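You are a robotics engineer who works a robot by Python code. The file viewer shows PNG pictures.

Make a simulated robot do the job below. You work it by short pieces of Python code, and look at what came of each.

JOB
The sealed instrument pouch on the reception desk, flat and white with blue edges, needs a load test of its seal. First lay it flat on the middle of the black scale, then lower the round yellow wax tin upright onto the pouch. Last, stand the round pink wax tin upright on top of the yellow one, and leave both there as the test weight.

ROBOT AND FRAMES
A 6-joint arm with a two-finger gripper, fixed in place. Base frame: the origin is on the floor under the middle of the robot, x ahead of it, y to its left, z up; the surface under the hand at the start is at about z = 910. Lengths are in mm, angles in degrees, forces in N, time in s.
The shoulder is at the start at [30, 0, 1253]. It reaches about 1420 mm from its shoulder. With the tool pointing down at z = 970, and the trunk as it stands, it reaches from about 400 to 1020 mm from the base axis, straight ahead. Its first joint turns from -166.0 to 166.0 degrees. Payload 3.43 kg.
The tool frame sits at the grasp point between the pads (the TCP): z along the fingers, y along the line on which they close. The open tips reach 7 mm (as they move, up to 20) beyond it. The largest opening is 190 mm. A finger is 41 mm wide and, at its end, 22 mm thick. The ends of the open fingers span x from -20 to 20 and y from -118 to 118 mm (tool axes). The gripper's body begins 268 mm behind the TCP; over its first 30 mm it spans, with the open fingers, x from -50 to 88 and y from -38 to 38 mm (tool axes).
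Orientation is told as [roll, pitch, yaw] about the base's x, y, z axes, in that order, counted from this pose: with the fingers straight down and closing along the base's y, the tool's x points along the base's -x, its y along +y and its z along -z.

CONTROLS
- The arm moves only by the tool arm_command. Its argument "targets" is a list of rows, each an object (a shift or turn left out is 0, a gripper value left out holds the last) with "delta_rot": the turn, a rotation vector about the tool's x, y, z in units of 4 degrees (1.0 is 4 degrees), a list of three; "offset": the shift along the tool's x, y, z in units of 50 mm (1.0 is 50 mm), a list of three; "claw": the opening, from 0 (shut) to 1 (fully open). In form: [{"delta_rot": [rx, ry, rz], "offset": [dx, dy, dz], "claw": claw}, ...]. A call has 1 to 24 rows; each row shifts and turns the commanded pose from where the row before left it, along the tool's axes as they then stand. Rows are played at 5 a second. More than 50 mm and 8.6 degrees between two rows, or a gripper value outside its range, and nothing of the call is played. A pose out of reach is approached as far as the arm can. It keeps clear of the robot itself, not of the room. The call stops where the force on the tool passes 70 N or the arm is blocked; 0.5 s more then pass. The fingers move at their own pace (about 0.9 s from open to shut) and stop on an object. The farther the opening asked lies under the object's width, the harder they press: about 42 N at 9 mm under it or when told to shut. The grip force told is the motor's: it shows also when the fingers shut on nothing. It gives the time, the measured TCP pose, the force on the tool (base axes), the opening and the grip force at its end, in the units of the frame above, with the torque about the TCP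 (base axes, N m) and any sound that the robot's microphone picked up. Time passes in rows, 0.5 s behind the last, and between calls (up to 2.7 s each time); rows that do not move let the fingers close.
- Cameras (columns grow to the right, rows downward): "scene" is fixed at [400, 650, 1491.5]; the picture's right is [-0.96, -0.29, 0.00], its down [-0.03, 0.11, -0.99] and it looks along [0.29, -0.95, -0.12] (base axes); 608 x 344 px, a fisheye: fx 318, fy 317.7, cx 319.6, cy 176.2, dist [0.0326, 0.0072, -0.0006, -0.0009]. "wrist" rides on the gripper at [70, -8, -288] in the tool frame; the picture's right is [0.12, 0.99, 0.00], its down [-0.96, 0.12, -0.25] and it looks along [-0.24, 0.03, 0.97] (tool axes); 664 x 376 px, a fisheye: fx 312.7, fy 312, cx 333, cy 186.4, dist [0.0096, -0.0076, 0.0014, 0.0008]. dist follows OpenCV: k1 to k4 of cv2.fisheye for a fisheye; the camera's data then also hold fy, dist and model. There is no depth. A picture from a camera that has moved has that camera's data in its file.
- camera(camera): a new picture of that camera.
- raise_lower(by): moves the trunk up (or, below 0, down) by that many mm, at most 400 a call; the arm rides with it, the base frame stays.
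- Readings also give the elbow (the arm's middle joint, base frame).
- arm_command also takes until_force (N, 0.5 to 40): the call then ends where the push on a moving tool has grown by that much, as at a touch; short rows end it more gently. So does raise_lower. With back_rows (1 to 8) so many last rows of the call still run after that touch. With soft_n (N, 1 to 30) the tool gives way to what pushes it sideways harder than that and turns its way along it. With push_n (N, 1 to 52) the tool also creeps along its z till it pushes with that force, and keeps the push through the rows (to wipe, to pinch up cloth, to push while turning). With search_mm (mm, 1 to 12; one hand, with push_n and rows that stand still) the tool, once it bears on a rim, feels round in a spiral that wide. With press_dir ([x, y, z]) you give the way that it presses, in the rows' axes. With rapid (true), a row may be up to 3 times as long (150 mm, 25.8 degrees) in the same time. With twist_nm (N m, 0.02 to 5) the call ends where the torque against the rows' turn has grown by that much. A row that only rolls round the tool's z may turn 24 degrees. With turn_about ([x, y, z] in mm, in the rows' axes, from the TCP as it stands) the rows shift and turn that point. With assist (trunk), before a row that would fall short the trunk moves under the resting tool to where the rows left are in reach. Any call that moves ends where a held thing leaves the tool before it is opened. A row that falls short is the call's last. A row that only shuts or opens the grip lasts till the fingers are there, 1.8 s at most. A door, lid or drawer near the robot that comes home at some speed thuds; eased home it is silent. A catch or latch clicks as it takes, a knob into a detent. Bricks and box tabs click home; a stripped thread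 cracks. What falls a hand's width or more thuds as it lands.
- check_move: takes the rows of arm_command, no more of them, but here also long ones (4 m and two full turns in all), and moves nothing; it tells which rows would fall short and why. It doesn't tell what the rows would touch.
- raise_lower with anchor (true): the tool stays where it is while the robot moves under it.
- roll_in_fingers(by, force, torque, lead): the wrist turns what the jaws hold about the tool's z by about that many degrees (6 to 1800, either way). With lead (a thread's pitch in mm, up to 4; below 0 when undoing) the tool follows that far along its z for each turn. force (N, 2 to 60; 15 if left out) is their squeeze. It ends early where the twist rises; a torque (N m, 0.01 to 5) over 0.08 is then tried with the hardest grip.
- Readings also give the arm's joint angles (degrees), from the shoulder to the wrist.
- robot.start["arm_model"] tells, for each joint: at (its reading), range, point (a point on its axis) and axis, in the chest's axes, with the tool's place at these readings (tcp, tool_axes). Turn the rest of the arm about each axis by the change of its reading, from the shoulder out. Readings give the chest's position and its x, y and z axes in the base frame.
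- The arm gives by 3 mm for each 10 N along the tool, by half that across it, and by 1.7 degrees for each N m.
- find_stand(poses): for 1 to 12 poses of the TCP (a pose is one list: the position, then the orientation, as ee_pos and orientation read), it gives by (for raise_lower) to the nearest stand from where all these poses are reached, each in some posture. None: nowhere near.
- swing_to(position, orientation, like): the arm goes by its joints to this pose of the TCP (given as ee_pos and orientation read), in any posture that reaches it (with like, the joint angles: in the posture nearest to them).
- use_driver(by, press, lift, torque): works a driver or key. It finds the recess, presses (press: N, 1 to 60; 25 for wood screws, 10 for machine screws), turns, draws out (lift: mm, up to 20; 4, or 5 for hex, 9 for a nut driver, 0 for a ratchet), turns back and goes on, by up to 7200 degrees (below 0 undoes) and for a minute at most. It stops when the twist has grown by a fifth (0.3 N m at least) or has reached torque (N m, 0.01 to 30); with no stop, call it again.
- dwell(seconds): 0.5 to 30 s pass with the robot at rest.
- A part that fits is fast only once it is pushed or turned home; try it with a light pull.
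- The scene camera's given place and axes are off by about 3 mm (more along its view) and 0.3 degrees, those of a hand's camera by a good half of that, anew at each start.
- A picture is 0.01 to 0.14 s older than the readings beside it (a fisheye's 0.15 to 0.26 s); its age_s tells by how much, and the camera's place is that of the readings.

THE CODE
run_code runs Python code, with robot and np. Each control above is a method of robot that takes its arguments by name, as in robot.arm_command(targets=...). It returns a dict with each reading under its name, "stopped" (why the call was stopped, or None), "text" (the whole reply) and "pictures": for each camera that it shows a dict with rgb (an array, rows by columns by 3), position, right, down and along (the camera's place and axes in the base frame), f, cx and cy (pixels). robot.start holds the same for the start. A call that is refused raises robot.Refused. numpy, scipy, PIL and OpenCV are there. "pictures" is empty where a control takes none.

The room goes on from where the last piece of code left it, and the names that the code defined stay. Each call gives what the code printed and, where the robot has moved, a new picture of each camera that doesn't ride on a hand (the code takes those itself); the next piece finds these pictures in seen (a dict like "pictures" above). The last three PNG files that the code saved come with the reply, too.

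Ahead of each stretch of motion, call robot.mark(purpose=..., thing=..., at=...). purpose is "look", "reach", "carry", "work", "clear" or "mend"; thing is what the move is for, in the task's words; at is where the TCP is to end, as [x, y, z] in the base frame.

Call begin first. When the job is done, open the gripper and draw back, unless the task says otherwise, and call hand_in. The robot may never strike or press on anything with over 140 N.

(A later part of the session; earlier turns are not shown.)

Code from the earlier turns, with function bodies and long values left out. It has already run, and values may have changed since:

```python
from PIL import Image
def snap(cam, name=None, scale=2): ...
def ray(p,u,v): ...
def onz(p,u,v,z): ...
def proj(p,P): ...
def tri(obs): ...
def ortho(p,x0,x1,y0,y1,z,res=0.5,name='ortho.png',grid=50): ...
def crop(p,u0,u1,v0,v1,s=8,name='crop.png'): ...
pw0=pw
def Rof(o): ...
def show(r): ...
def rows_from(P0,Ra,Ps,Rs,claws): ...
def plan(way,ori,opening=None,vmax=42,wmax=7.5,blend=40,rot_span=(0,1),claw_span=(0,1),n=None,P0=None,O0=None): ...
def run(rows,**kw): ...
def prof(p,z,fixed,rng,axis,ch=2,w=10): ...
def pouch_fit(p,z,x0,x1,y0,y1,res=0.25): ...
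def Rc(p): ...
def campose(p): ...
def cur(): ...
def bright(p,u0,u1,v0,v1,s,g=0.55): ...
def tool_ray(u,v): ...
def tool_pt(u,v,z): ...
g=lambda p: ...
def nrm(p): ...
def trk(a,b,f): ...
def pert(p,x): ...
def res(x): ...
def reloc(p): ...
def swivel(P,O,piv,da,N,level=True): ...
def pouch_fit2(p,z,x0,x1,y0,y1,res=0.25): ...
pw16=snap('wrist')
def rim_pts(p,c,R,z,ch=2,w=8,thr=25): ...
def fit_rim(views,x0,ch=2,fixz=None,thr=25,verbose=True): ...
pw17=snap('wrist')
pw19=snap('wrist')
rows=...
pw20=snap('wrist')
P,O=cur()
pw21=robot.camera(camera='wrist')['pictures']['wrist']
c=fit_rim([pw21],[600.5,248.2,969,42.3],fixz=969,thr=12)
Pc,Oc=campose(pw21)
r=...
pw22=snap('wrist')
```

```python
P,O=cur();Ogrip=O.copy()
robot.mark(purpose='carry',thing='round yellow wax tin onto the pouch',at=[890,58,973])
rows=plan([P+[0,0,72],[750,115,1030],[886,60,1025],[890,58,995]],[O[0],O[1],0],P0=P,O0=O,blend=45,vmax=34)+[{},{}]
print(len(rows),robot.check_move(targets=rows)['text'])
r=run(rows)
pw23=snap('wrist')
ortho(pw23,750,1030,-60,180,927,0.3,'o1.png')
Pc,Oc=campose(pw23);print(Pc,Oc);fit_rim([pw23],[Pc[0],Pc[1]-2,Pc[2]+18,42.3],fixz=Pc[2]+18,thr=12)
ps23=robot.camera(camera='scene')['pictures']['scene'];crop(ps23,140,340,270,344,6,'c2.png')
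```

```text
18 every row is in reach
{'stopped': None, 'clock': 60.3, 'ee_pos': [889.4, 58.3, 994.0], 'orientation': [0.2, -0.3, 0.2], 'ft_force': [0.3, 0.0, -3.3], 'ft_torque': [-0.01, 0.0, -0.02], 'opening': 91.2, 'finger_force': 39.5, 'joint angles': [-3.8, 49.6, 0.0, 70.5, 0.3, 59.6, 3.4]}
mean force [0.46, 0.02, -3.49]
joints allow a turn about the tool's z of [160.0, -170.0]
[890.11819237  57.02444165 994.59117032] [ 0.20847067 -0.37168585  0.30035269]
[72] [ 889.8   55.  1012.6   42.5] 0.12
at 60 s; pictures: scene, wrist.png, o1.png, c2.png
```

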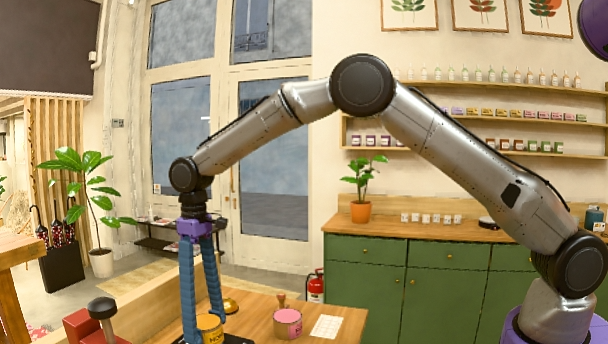

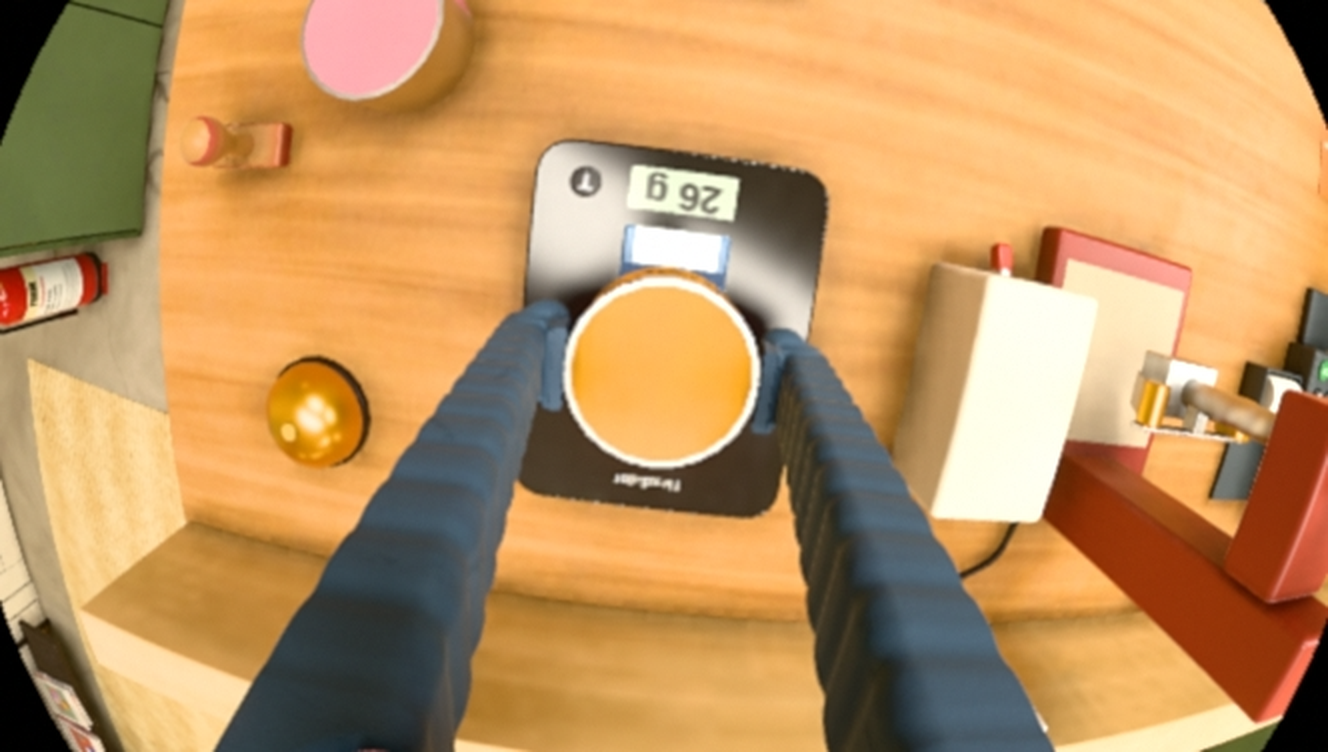

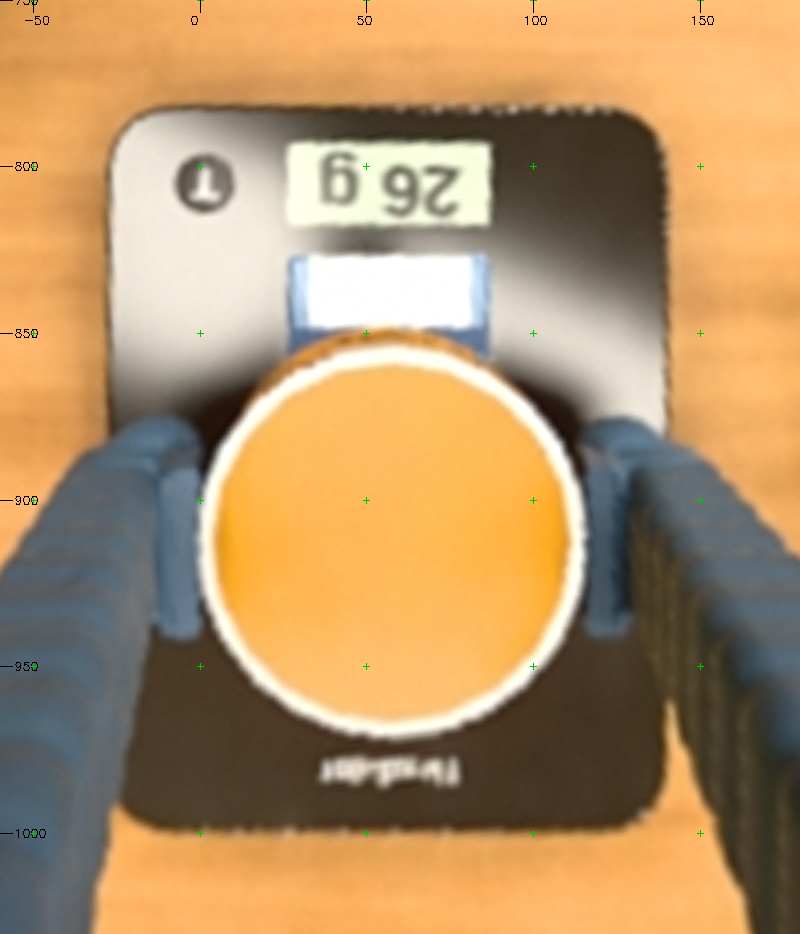

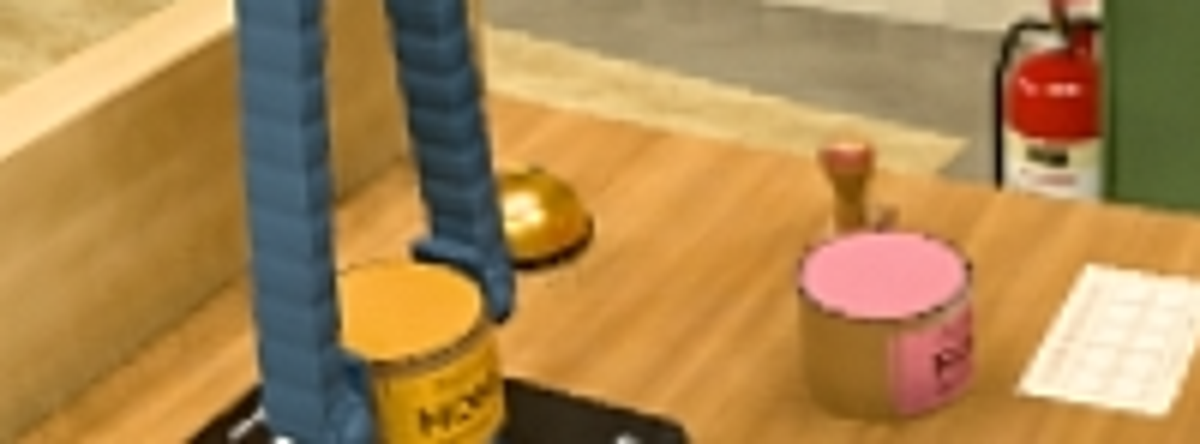

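```python
P,O=cur()
dz=np.cumsum([3,4,4,3,2]+[1.2]*11)
fr=np.clip(dz/14,0,1)
Ps=[P+np.array([1.5*a,1.6*a,-d]) for a,d in zip(fr,dz)]
r=run(rows_from(P,Rof(O),Ps,[Rof(O)]*len(Ps),[None]*len(Ps)),until_force=4.5)
pw24=snap('wrist')
ortho(pw24,750,1030,-60,180,927,0.3,'o1.png')
Pc,Oc=campose(pw24);print(Pc,Oc);fit_rim([pw24],[Pc[0],Pc[1]-2,Pc[2]+18,42.3],fixz=Pc[2]+18,thr=12)
ps24=robot.camera(camera='scene')['pictures']['scene'];crop(ps24,140,340,270,344,6,'c2.png')
```

```text
{'stopped': "stopped in row 11: the force on the tool changed by as much as was asked; the commanded pose now lies on the row's line, as far along as the tool got", 'clock': 63.0, 'ee_pos': [890.5, 61.1, 975.3], 'orientation': [0.3, -0.4, 0.2], 'ft_force': [0.0, -0.2, -2.7], 'ft_torque': [-0.03, -0.09, 0.0], 'opening': 91.2, 'finger_force': 39.7, 'joint angles': [-3.9, 50.6, 0.0, 71.0, 0.3, 58.0, 3.5]}
joints allow a turn about the tool's z of [160.0, -170.0]
stopped in row 11 the force on the tool changed by as much as was asked; the commanded pose now lies on the row's line, as far along as the tool got
[891.25160474  58.46925816 974.53283688] [ 0.27080625 -0.31709169  0.2466692 ]
[72] [890.9  56.4 992.5  42.5] 0.13
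at 63 s; pictures: scene, wrist.png, o1.png, c2.png
```

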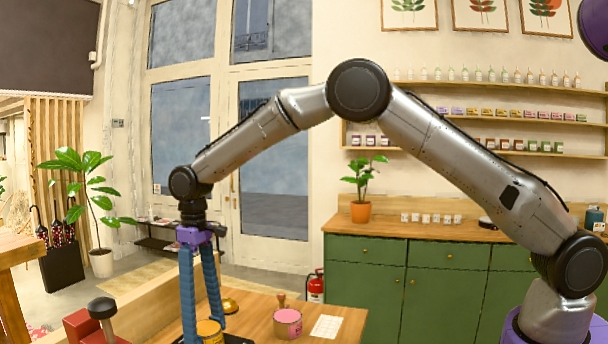

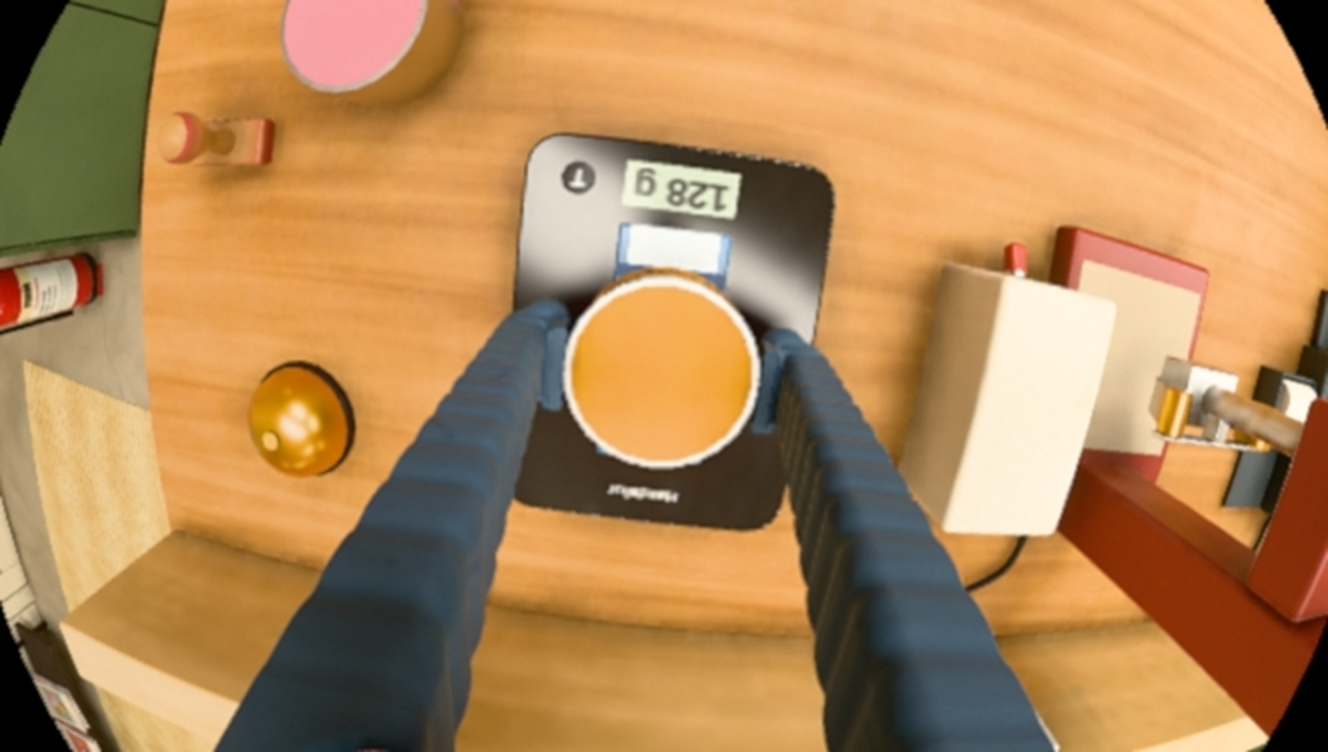

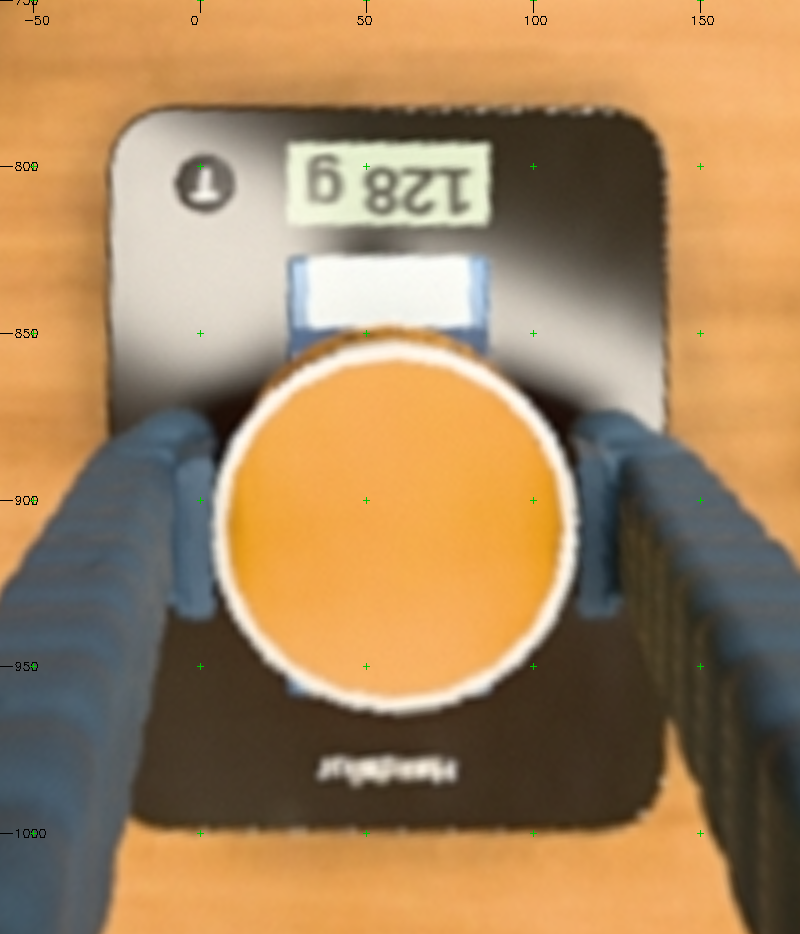

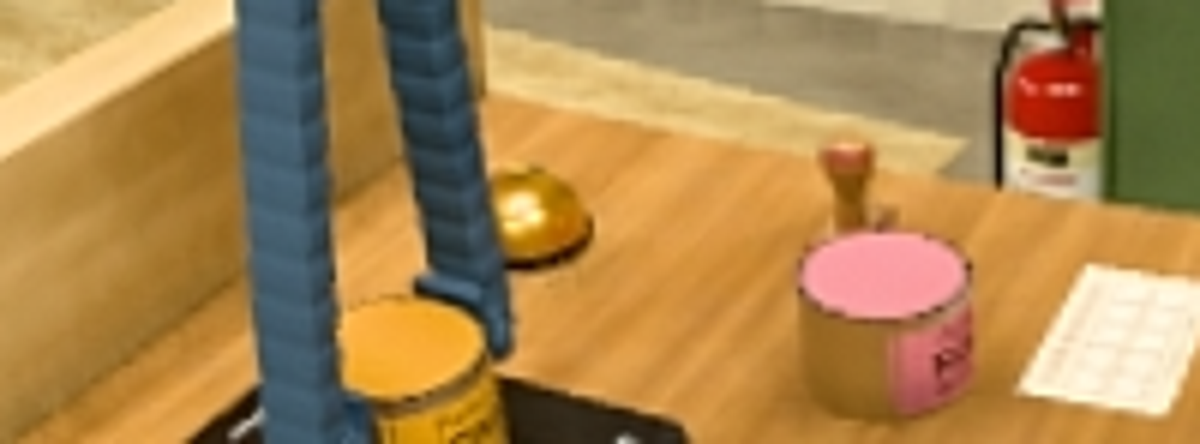

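```python
robot.mark(purpose='clear',thing='round yellow wax tin',at=[891,59,974])
r=run([{'offset':[0,0,0.9/50]},{'claw':84/190},{'claw':91/190},{'claw':98/190},{'claw':108/190},{'claw':118/190},{}])
pw25=snap('wrist')
Pc,Oc=campose(pw25);print(Pc,Oc);cy=fit_rim([pw25],[891,56.4,992,42.3],fixz=992,thr=12)
cp=fit_rim([pw0],[725,-121,969,42.3],ch=1,fixz=969,thr=12)
ortho(pw17,650,850,-280,-30,969,0.3,'o1.png')
```

```text
{'stopped': None, 'clock': 64.8, 'ee_pos': [891.0, 59.7, 974.7], 'orientation': [0.4, -0.1, -0.2], 'ft_force': [-0.5, 0.5, 0.6], 'ft_torque': [-0.02, -0.04, 0.01], 'opening': 117.8, 'finger_force': 0.1, 'joint angles': [-3.9, 50.8, 0.0, 70.8, 0.3, 58.3, 3.9]}
mean force [0.16, -0.11, -0.02]
joints allow a turn about the tool's z of [160.0, -170.0]
[889.99072026  59.4840456  973.07956376] [ 0.27522853 -0.11234758 -0.1617992 ]
[72] [889.7  57.3 992.   42.4] 0.16
[72] [ 725.5 -122.5  969.    42.2] 0.21
at 65 s; pictures: scene, wrist.png, o1.png
```

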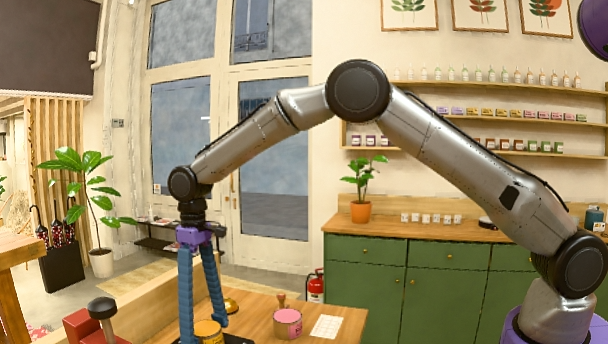

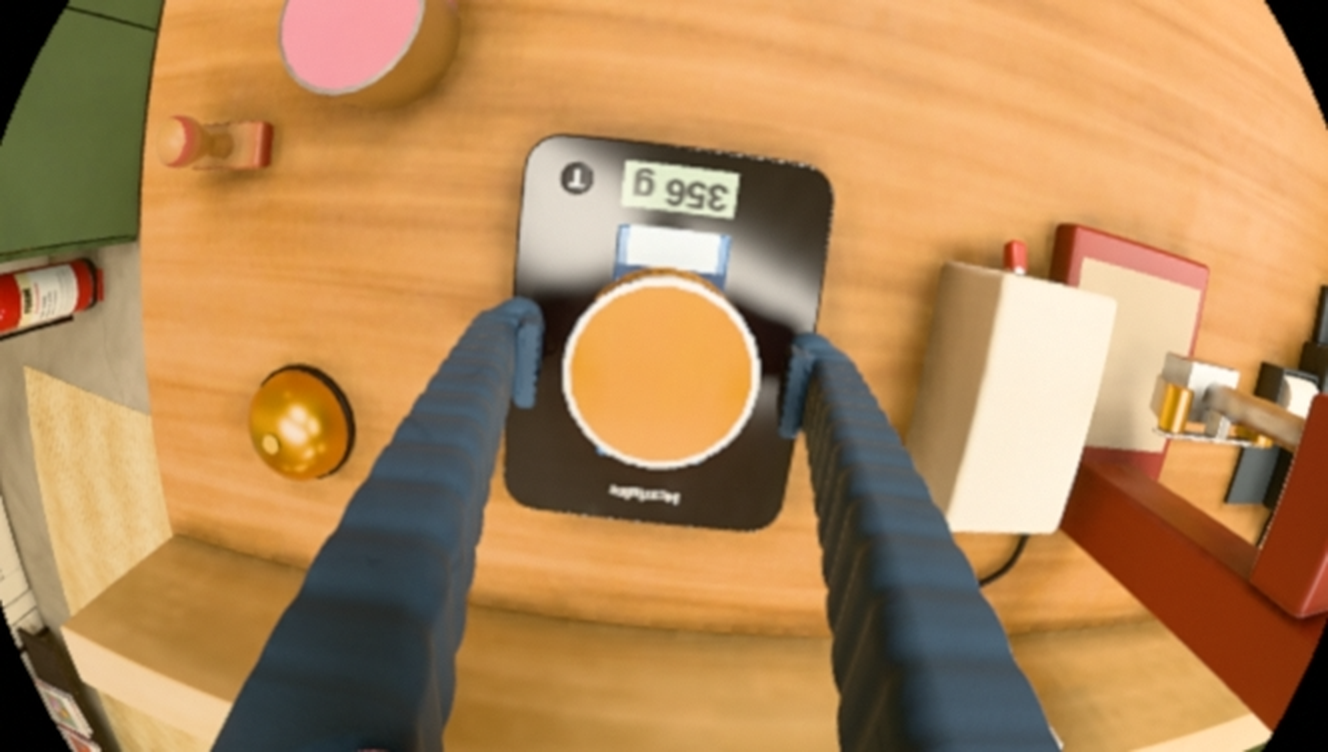

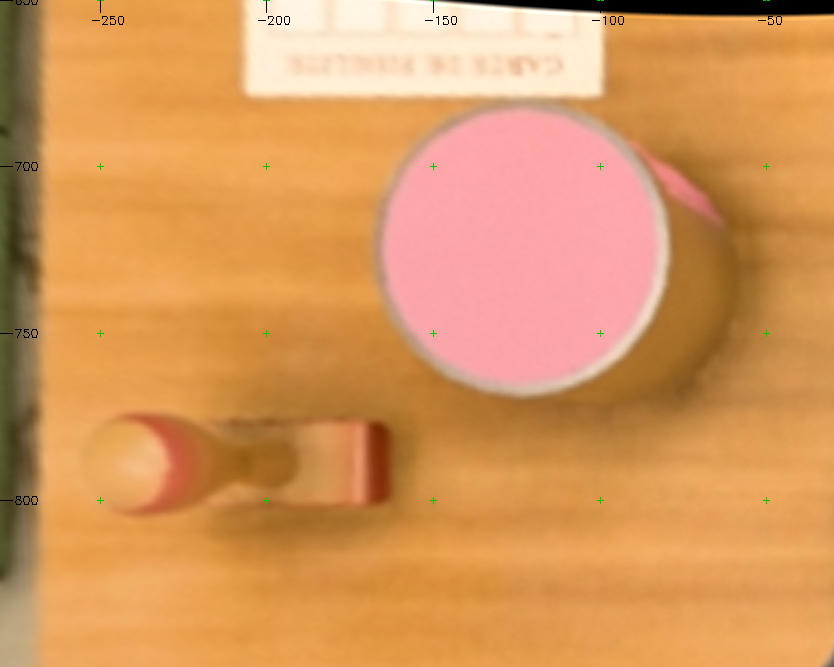

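```python
P,O=cur()
robot.mark(purpose='reach',thing='round pink wax tin',at=[725,-121,951])
rows=plan([P+[0,0,72],[733,-113,1045],[725.3,-121,1008]],[0,0,0],opening=122,P0=P,O0=O,blend=30,vmax=38,claw_span=(0.2,0.3))+[{}]
print(len(rows),robot.check_move(targets=rows)['text'])
r=run(rows)
pw26=snap('wrist')
ortho(pw26,620,850,-280,0,969,0.3,'o1.png')
print(campose(pw26));cp=fit_rim([pw26],[725,-123,969,42.3],ch=1,fixz=969,thr=12)
```

```text
13 every row is in reach
{'stopped': None, 'clock': 67.9, 'ee_pos': [725.9, -120.6, 1008.3], 'orientation': [-0.1, 0.1, -0.2], 'ft_force': [-0.1, 0.0, -0.3], 'ft_torque': [0.0, 0.04, 0.0], 'opening': 121.5, 'finger_force': 0.1, 'joint angles': [9.8, 35.2, 0.0, 99.0, -0.1, 45.9, -9.6]}
joints allow a turn about the tool's z of [180.0, -160.0]
(array([ 725.92980457, -121.46502266, 1008.51134464]), array([-0.11923266, -0.02238388, -0.13537413]))
[72] [ 726.1 -123.1  969.    42.3] 0.15
at 68 s; pictures: scene, wrist.png, o1.png
```

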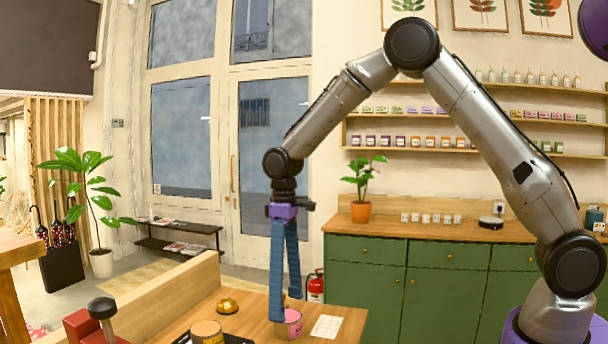

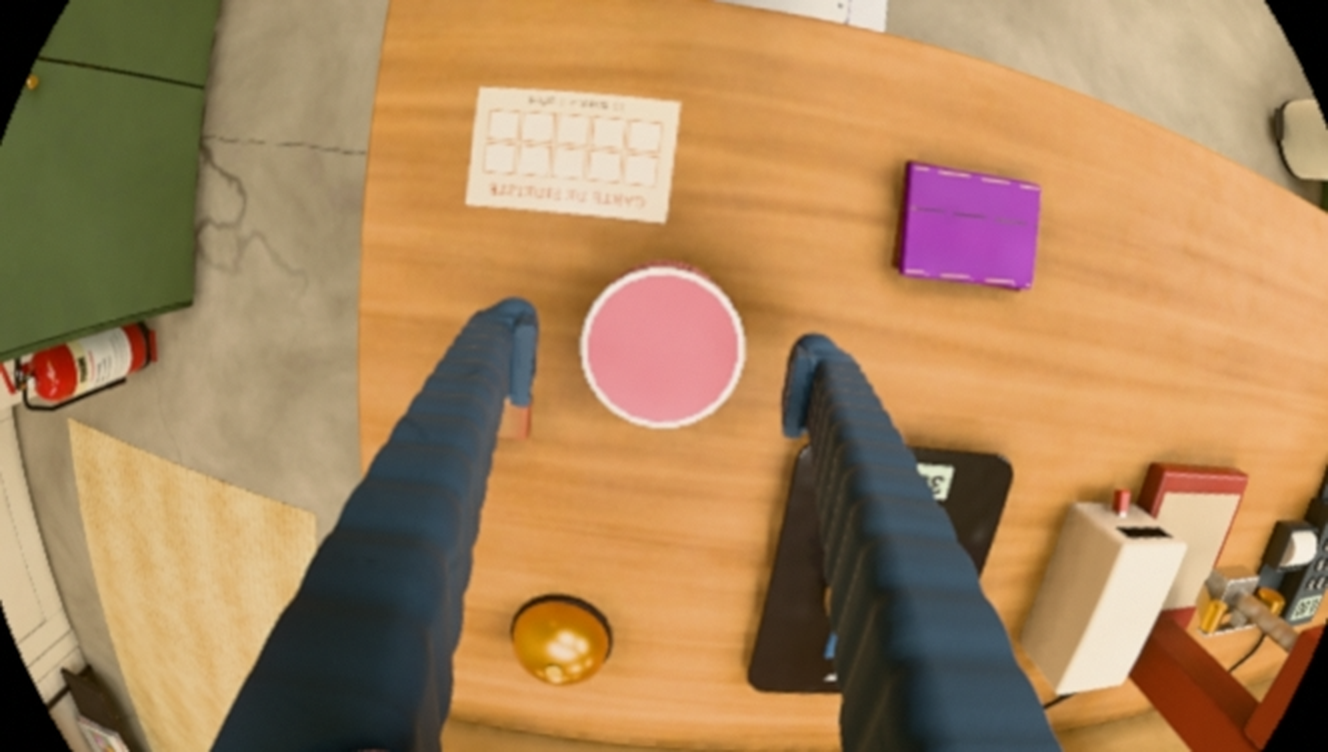

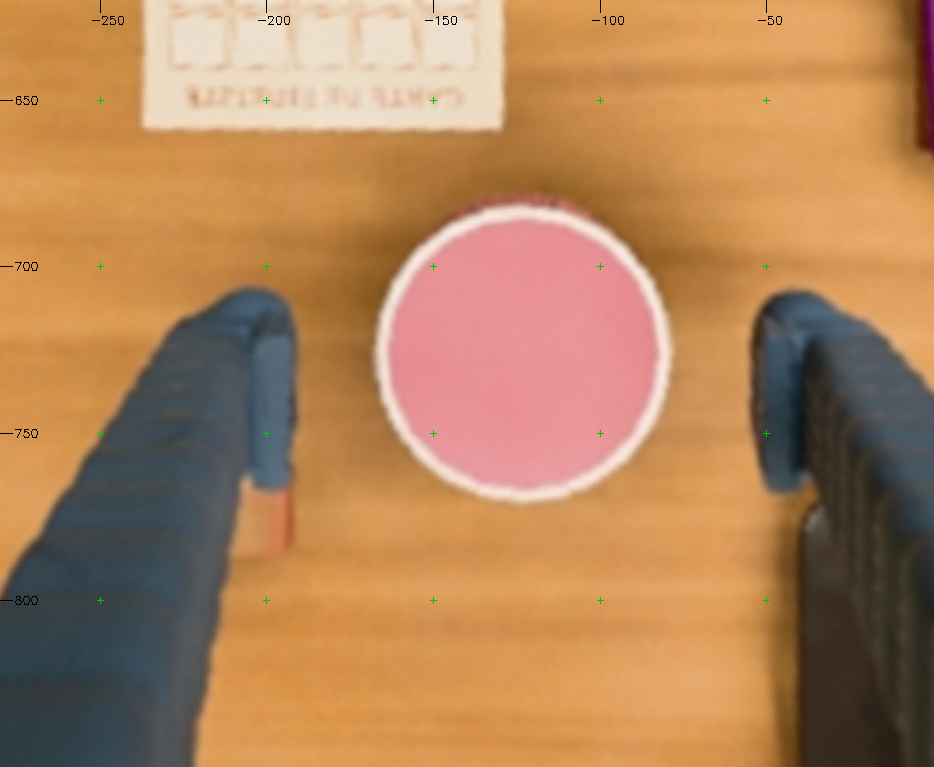

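```python
P,O=cur()
r=run(plan([P+[0,0.3,-57]],[0,0,0],opening=108,P0=P,O0=O,vmax=20,claw_span=(0.4,1))+[{}])
pw27=robot.camera(camera='wrist')['pictures']['wrist']
c=fit_rim([pw27],cp,ch=1,fixz=969,thr=12);Pc,Oc=campose(pw27);print(Pc,Oc)
if r['stopped'] is None and np.hypot(c[0]-Pc[0],c[1]-(Pc[1]-2))<4 and abs(c[3]-42.3)<1:
    r=run([{'claw':a/190} for a in (100,94,88,83,78,78,78)])
pw28=snap('wrist')
print(campose(pw28));fit_rim([pw28],cp,ch=1,fixz=969,thr=12)
```

```text
{'stopped': None, 'clock': 69.3, 'ee_pos': [726.7, -120.7, 950.2], 'orientation': [0.1, 0.0, 0.2], 'ft_force': [-0.8, -0.4, -0.2], 'ft_torque': [0.01, 0.01, 0.02], 'opening': 109.6, 'finger_force': 0.0, 'joint angles': [9.9, 39.0, 0.0, 100.9, 0.1, 40.2, -10.2]}
joints allow a turn about the tool's z of [180.0, -160.0]
[72] [ 724.9 -123.2  969.    41.9] 0.12
[ 725.82494758 -121.46383413  949.94284549] [ 0.02541231 -0.03210506  0.25193813]
{'stopped': None, 'clock': 71.7, 'ee_pos': [726.7, -120.7, 950.3], 'orientation': [0.1, -0.1, 0.0], 'ft_force': [-0.1, -0.1, -0.3], 'ft_torque': [-0.08, 0.03, 0.04], 'opening': 91.4, 'finger_force': 41.5, 'joint angles': [9.9, 38.9, 0.0, 101.1, 0.2, 39.8, -10.2]}
mean force [0.08, 0.35, 0.07]
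joints allow a turn about the tool's z of [180.0, -160.0]
(array([ 725.58391008, -121.15176457,  951.14227132]), array([-0.06281848, -0.20384778,  0.29372449]))
[72] [ 726.3 -123.1  969.    42.6] 0.14
at 72 s; pictures: scene, wrist.png
```

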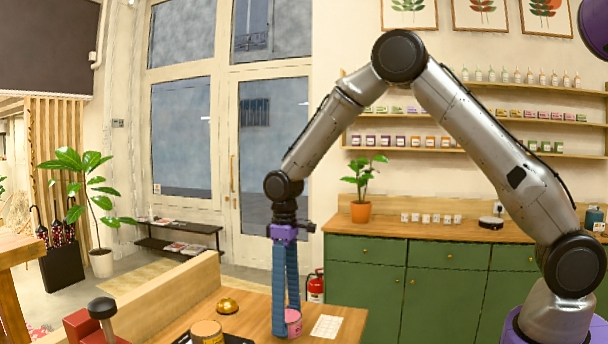

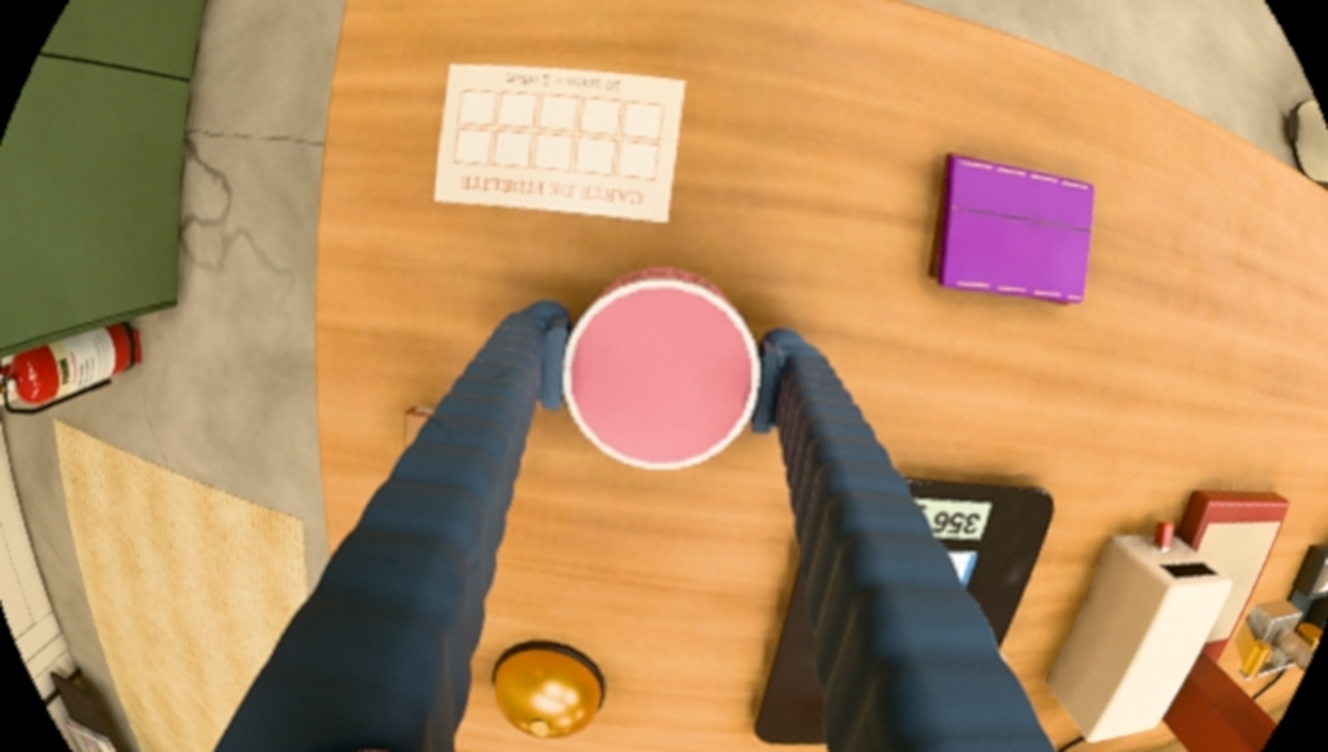

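```python
ps28=robot.camera(camera='scene')['pictures']['scene']
P,O=cur()
robot.mark(purpose='carry',thing='round pink wax tin onto the yellow tin',at=[890,59,1035])
rows=plan([P+[0,0,60],[770,-72,1082],[887,56,1082],[890,59,1059]],[O[0],O[1],0],P0=P,O0=O,blend=45,vmax=32)+[{},{}]
ck=robot.check_move(targets=rows)['text'];print(len(rows),ck)
if 'every row' in ck:
    r=run(rows)
pw29=snap('wrist')
ortho(pw29,750,1030,-60,180,927,0.3,'o1.png')
Pc,Oc=campose(pw29);print(Pc,Oc);fit_rim([pw29],[Pc[0],Pc[1]-2,Pc[2]+18,42.3],ch=1,fixz=Pc[2]+18.5,thr=12)
ps29=robot.camera(camera='scene')['pictures']['scene']
Image.fromarray(np.hstack([bright(ps28,165,255,270,344,7,1),bright(ps29,165,255,270,344,7,1)])).save('c2.png')
```

```text
16 every row is in reach
{'stopped': None, 'clock': 75.0, 'ee_pos': [889.7, 61.5, 1059.1], 'orientation': [-0.1, -0.1, 0.1], 'ft_force': [-0.8, -0.2, -1.9], 'ft_torque': [-0.01, -0.01, -0.01], 'opening': 91.4, 'finger_force': 40.5, 'joint angles': [-4.1, 47.0, 0.0, 66.9, -0.1, 66.0, 4.0]}
mean force [0.04, 0.42, -3.39]
joints allow a turn about the tool's z of [160.0, -170.0]
[ 889.39034772   58.81033004 1058.31441574] [-0.0971432  -0.10402533  0.24268055]
[72] [ 889.7   56.9 1076.8   42.4] 0.15
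at 75 s; pictures: scene, wrist.png, o1.png, c2.png
```

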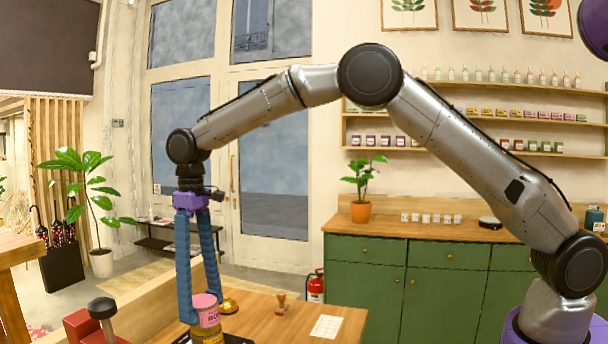

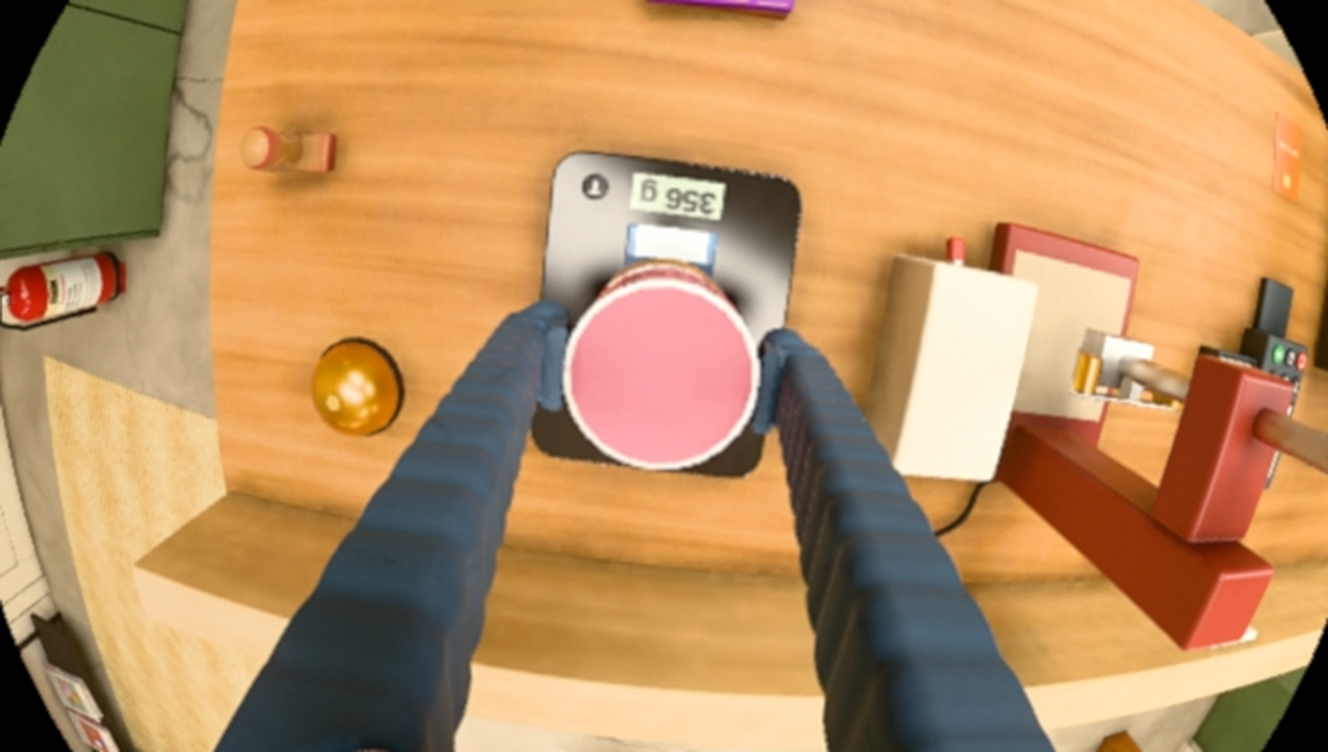

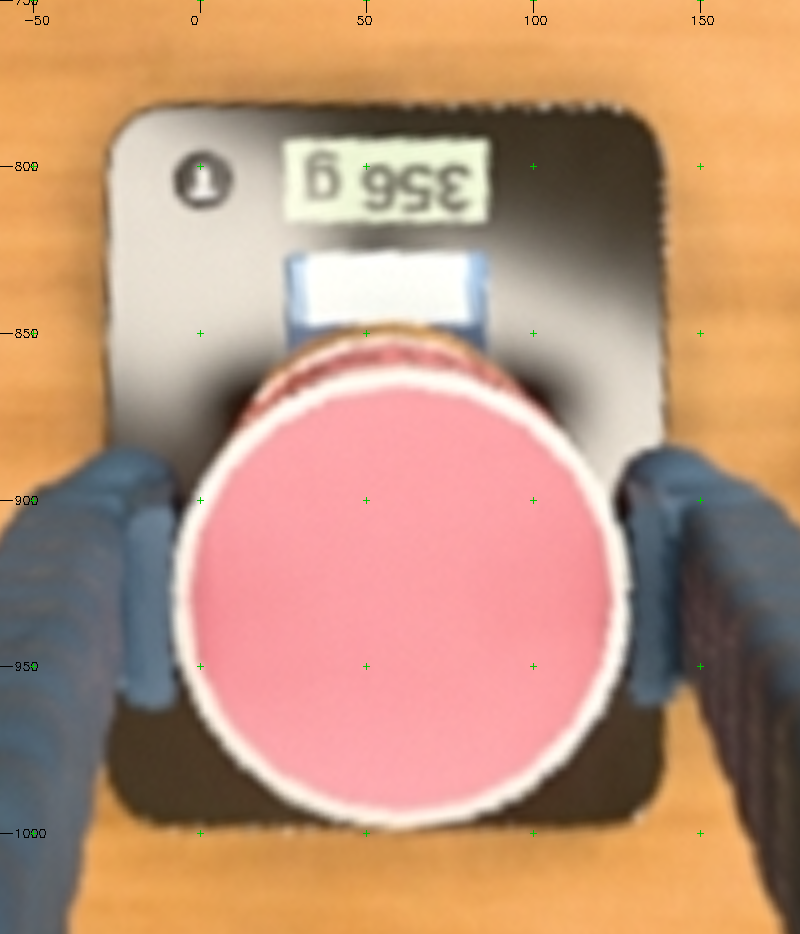

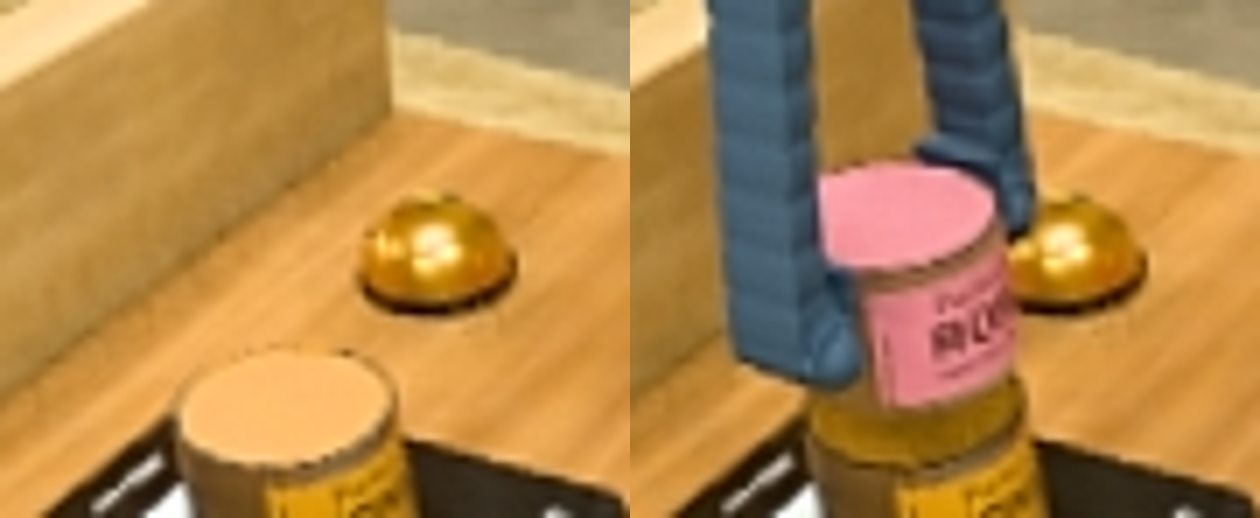

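```python
P,O=cur()
dz=np.cumsum([3,4,4,3,2]+[1.2]*14)
fr=np.clip(dz/14,0,1)
Ps=[P+np.array([0.3*a,-0.9*a,-d]) for a,d in zip(fr,dz)]
r=run(rows_from(P,Rof(O),Ps,[Rof(O)]*len(Ps),[None]*len(Ps)),until_force=4.5)
pw30=snap('wrist')
Pc,Oc=campose(pw30);print(Pc,Oc);fit_rim([pw30],[Pc[0],Pc[1]-2,Pc[2]+18,42.3],ch=1,fixz=Pc[2]+18.5,thr=12)
ps30=robot.camera(camera='scene')['pictures']['scene'];crop(ps30,160,280,264,344,9,'c2.png')
```

```text
{'stopped': "stopped in row 14: the force on the tool changed by as much as was asked; the commanded pose now lies on the row's line, as far along as the tool got", 'clock': 78.3, 'ee_pos': [890.1, 59.8, 1034.9], 'orientation': [0.0, -0.1, 0.1], 'ft_force': [0.2, -0.4, -2.2], 'ft_torque': [0.02, -0.02, 0.0], 'opening': 91.4, 'finger_force': 40.4, 'joint angles': [-4.0, 47.9, 0.0, 68.2, -0.1, 63.7, 3.9]}
joints allow a turn about the tool's z of [160.0, -170.0]
stopped in row 14 the force on the tool changed by as much as was asked; the commanded pose now lies on the row's line, as far along as the tool got
[ 889.99761595   57.32273118 1034.786151  ] [-0.10979911 -0.24419306  0.22098186]
[72] [ 890.3   55.4 1053.3   42.4] 0.14
at 78 s; pictures: scene, wrist.png, c2.png
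```

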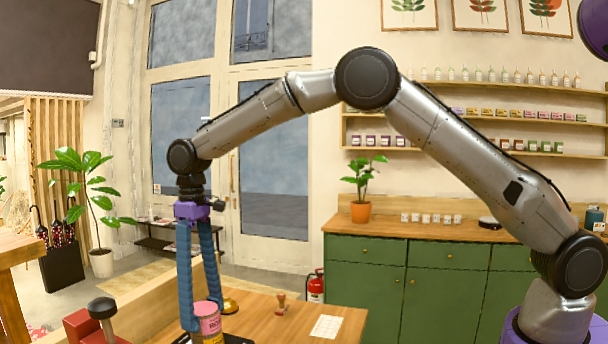

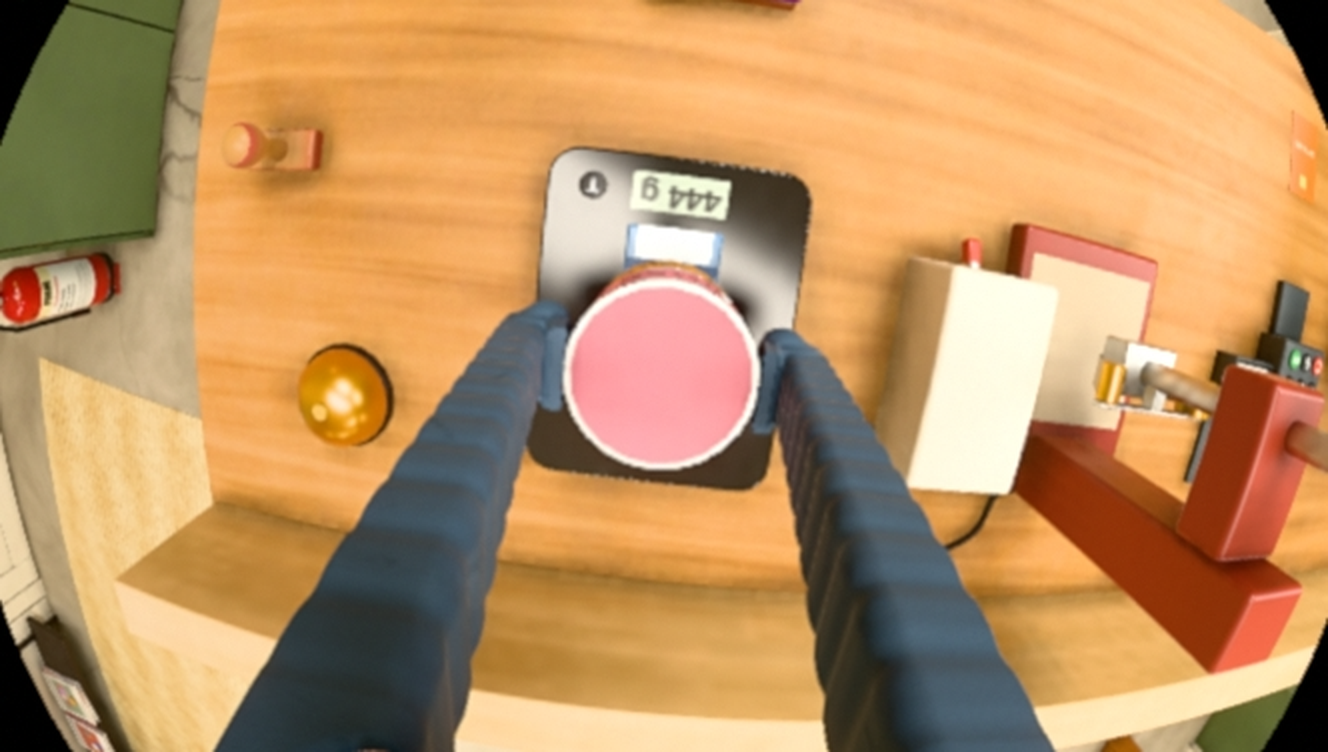

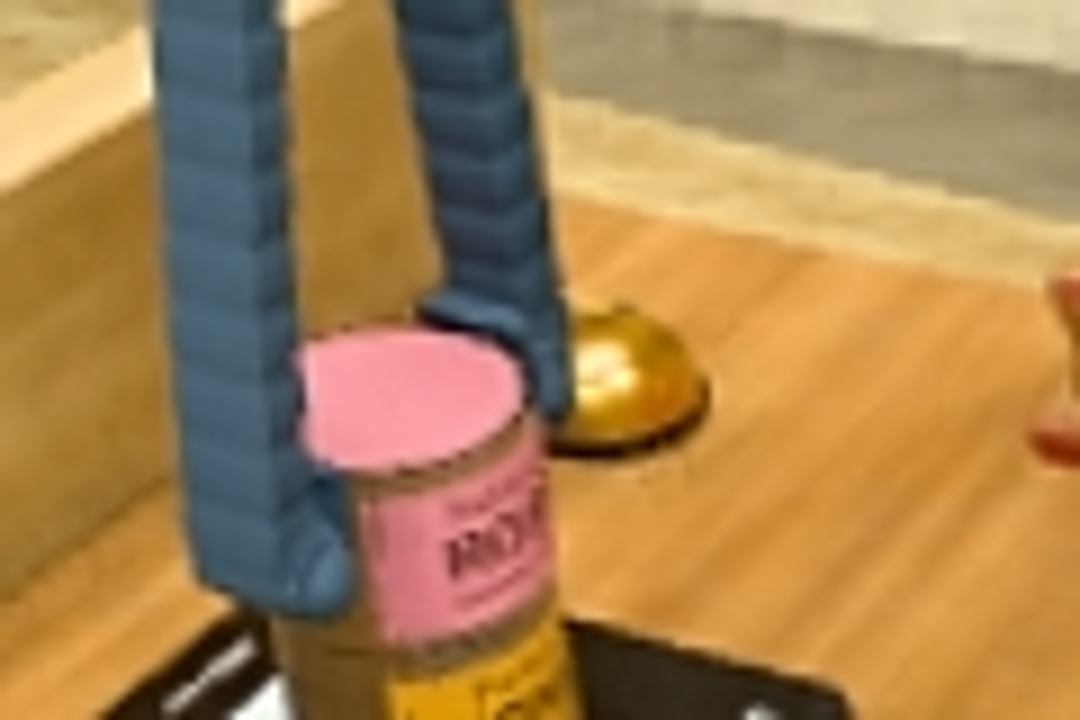

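```python
robot.mark(purpose='clear',thing='round pink wax tin',at=[760,58,1160])
P,O=cur()
rows=[{'offset':[0,0,0.9/50]},{'claw':84/190},{'claw':91/190},{'claw':98/190},{'claw':110/190},{'claw':126/190},{'claw':135/190}]
r=run(rows)
if r['opening']>120:
    P,O=cur()
    r=run(plan([P+[-15,0,70],[760,58,1160]],[0,0,0],opening=190,P0=P,O0=O,blend=40,vmax=36,claw_span=(0,0.6))+[{}])
pw31=snap('wrist')
fit_rim([pw31],[890,56,1053,42.3],ch=1,fixz=1053,thr=12)
crop(pw31,250,410,170,330,6,'c1.png')
ps31=robot.camera(camera='scene')['pictures']['scene'];crop(ps31,160,280,264,344,9,'c2.png')
```

```text
{'stopped': None, 'clock': 81.1, 'ee_pos': [890.7, 59.6, 1034.5], 'orientation': [0.3, -0.2, 0.1], 'ft_force': [0.6, 0.1, -0.1], 'ft_torque': [0.03, -0.02, -0.01], 'opening': 134.4, 'finger_force': 0.0, 'joint angles': [-3.9, 47.8, 0.0, 68.4, 0.2, 63.4, 3.7]}
mean force [-0.02, -0.07, -0.02]
joints allow a turn about the tool's z of [160.0, -170.0]
{'stopped': None, 'clock': 83.2, 'ee_pos': [759.4, 59.2, 1159.5], 'orientation': [-0.5, -0.2, 0.0], 'ft_force': [-0.1, -0.3, -0.1], 'ft_torque': [0.0, 0.03, 0.02], 'opening': 189.9, 'finger_force': 0.0, 'joint angles': [-4.9, 29.9, 0.0, 86.0, -0.5, 63.9, 5.0]}
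joints allow a turn about the tool's z of [160.0, -170.0]
[72] [ 889.7   55.5 1053.    42.1] 0.25
at 83 s; pictures: scene, wrist.png, c1.png, c2.png
```

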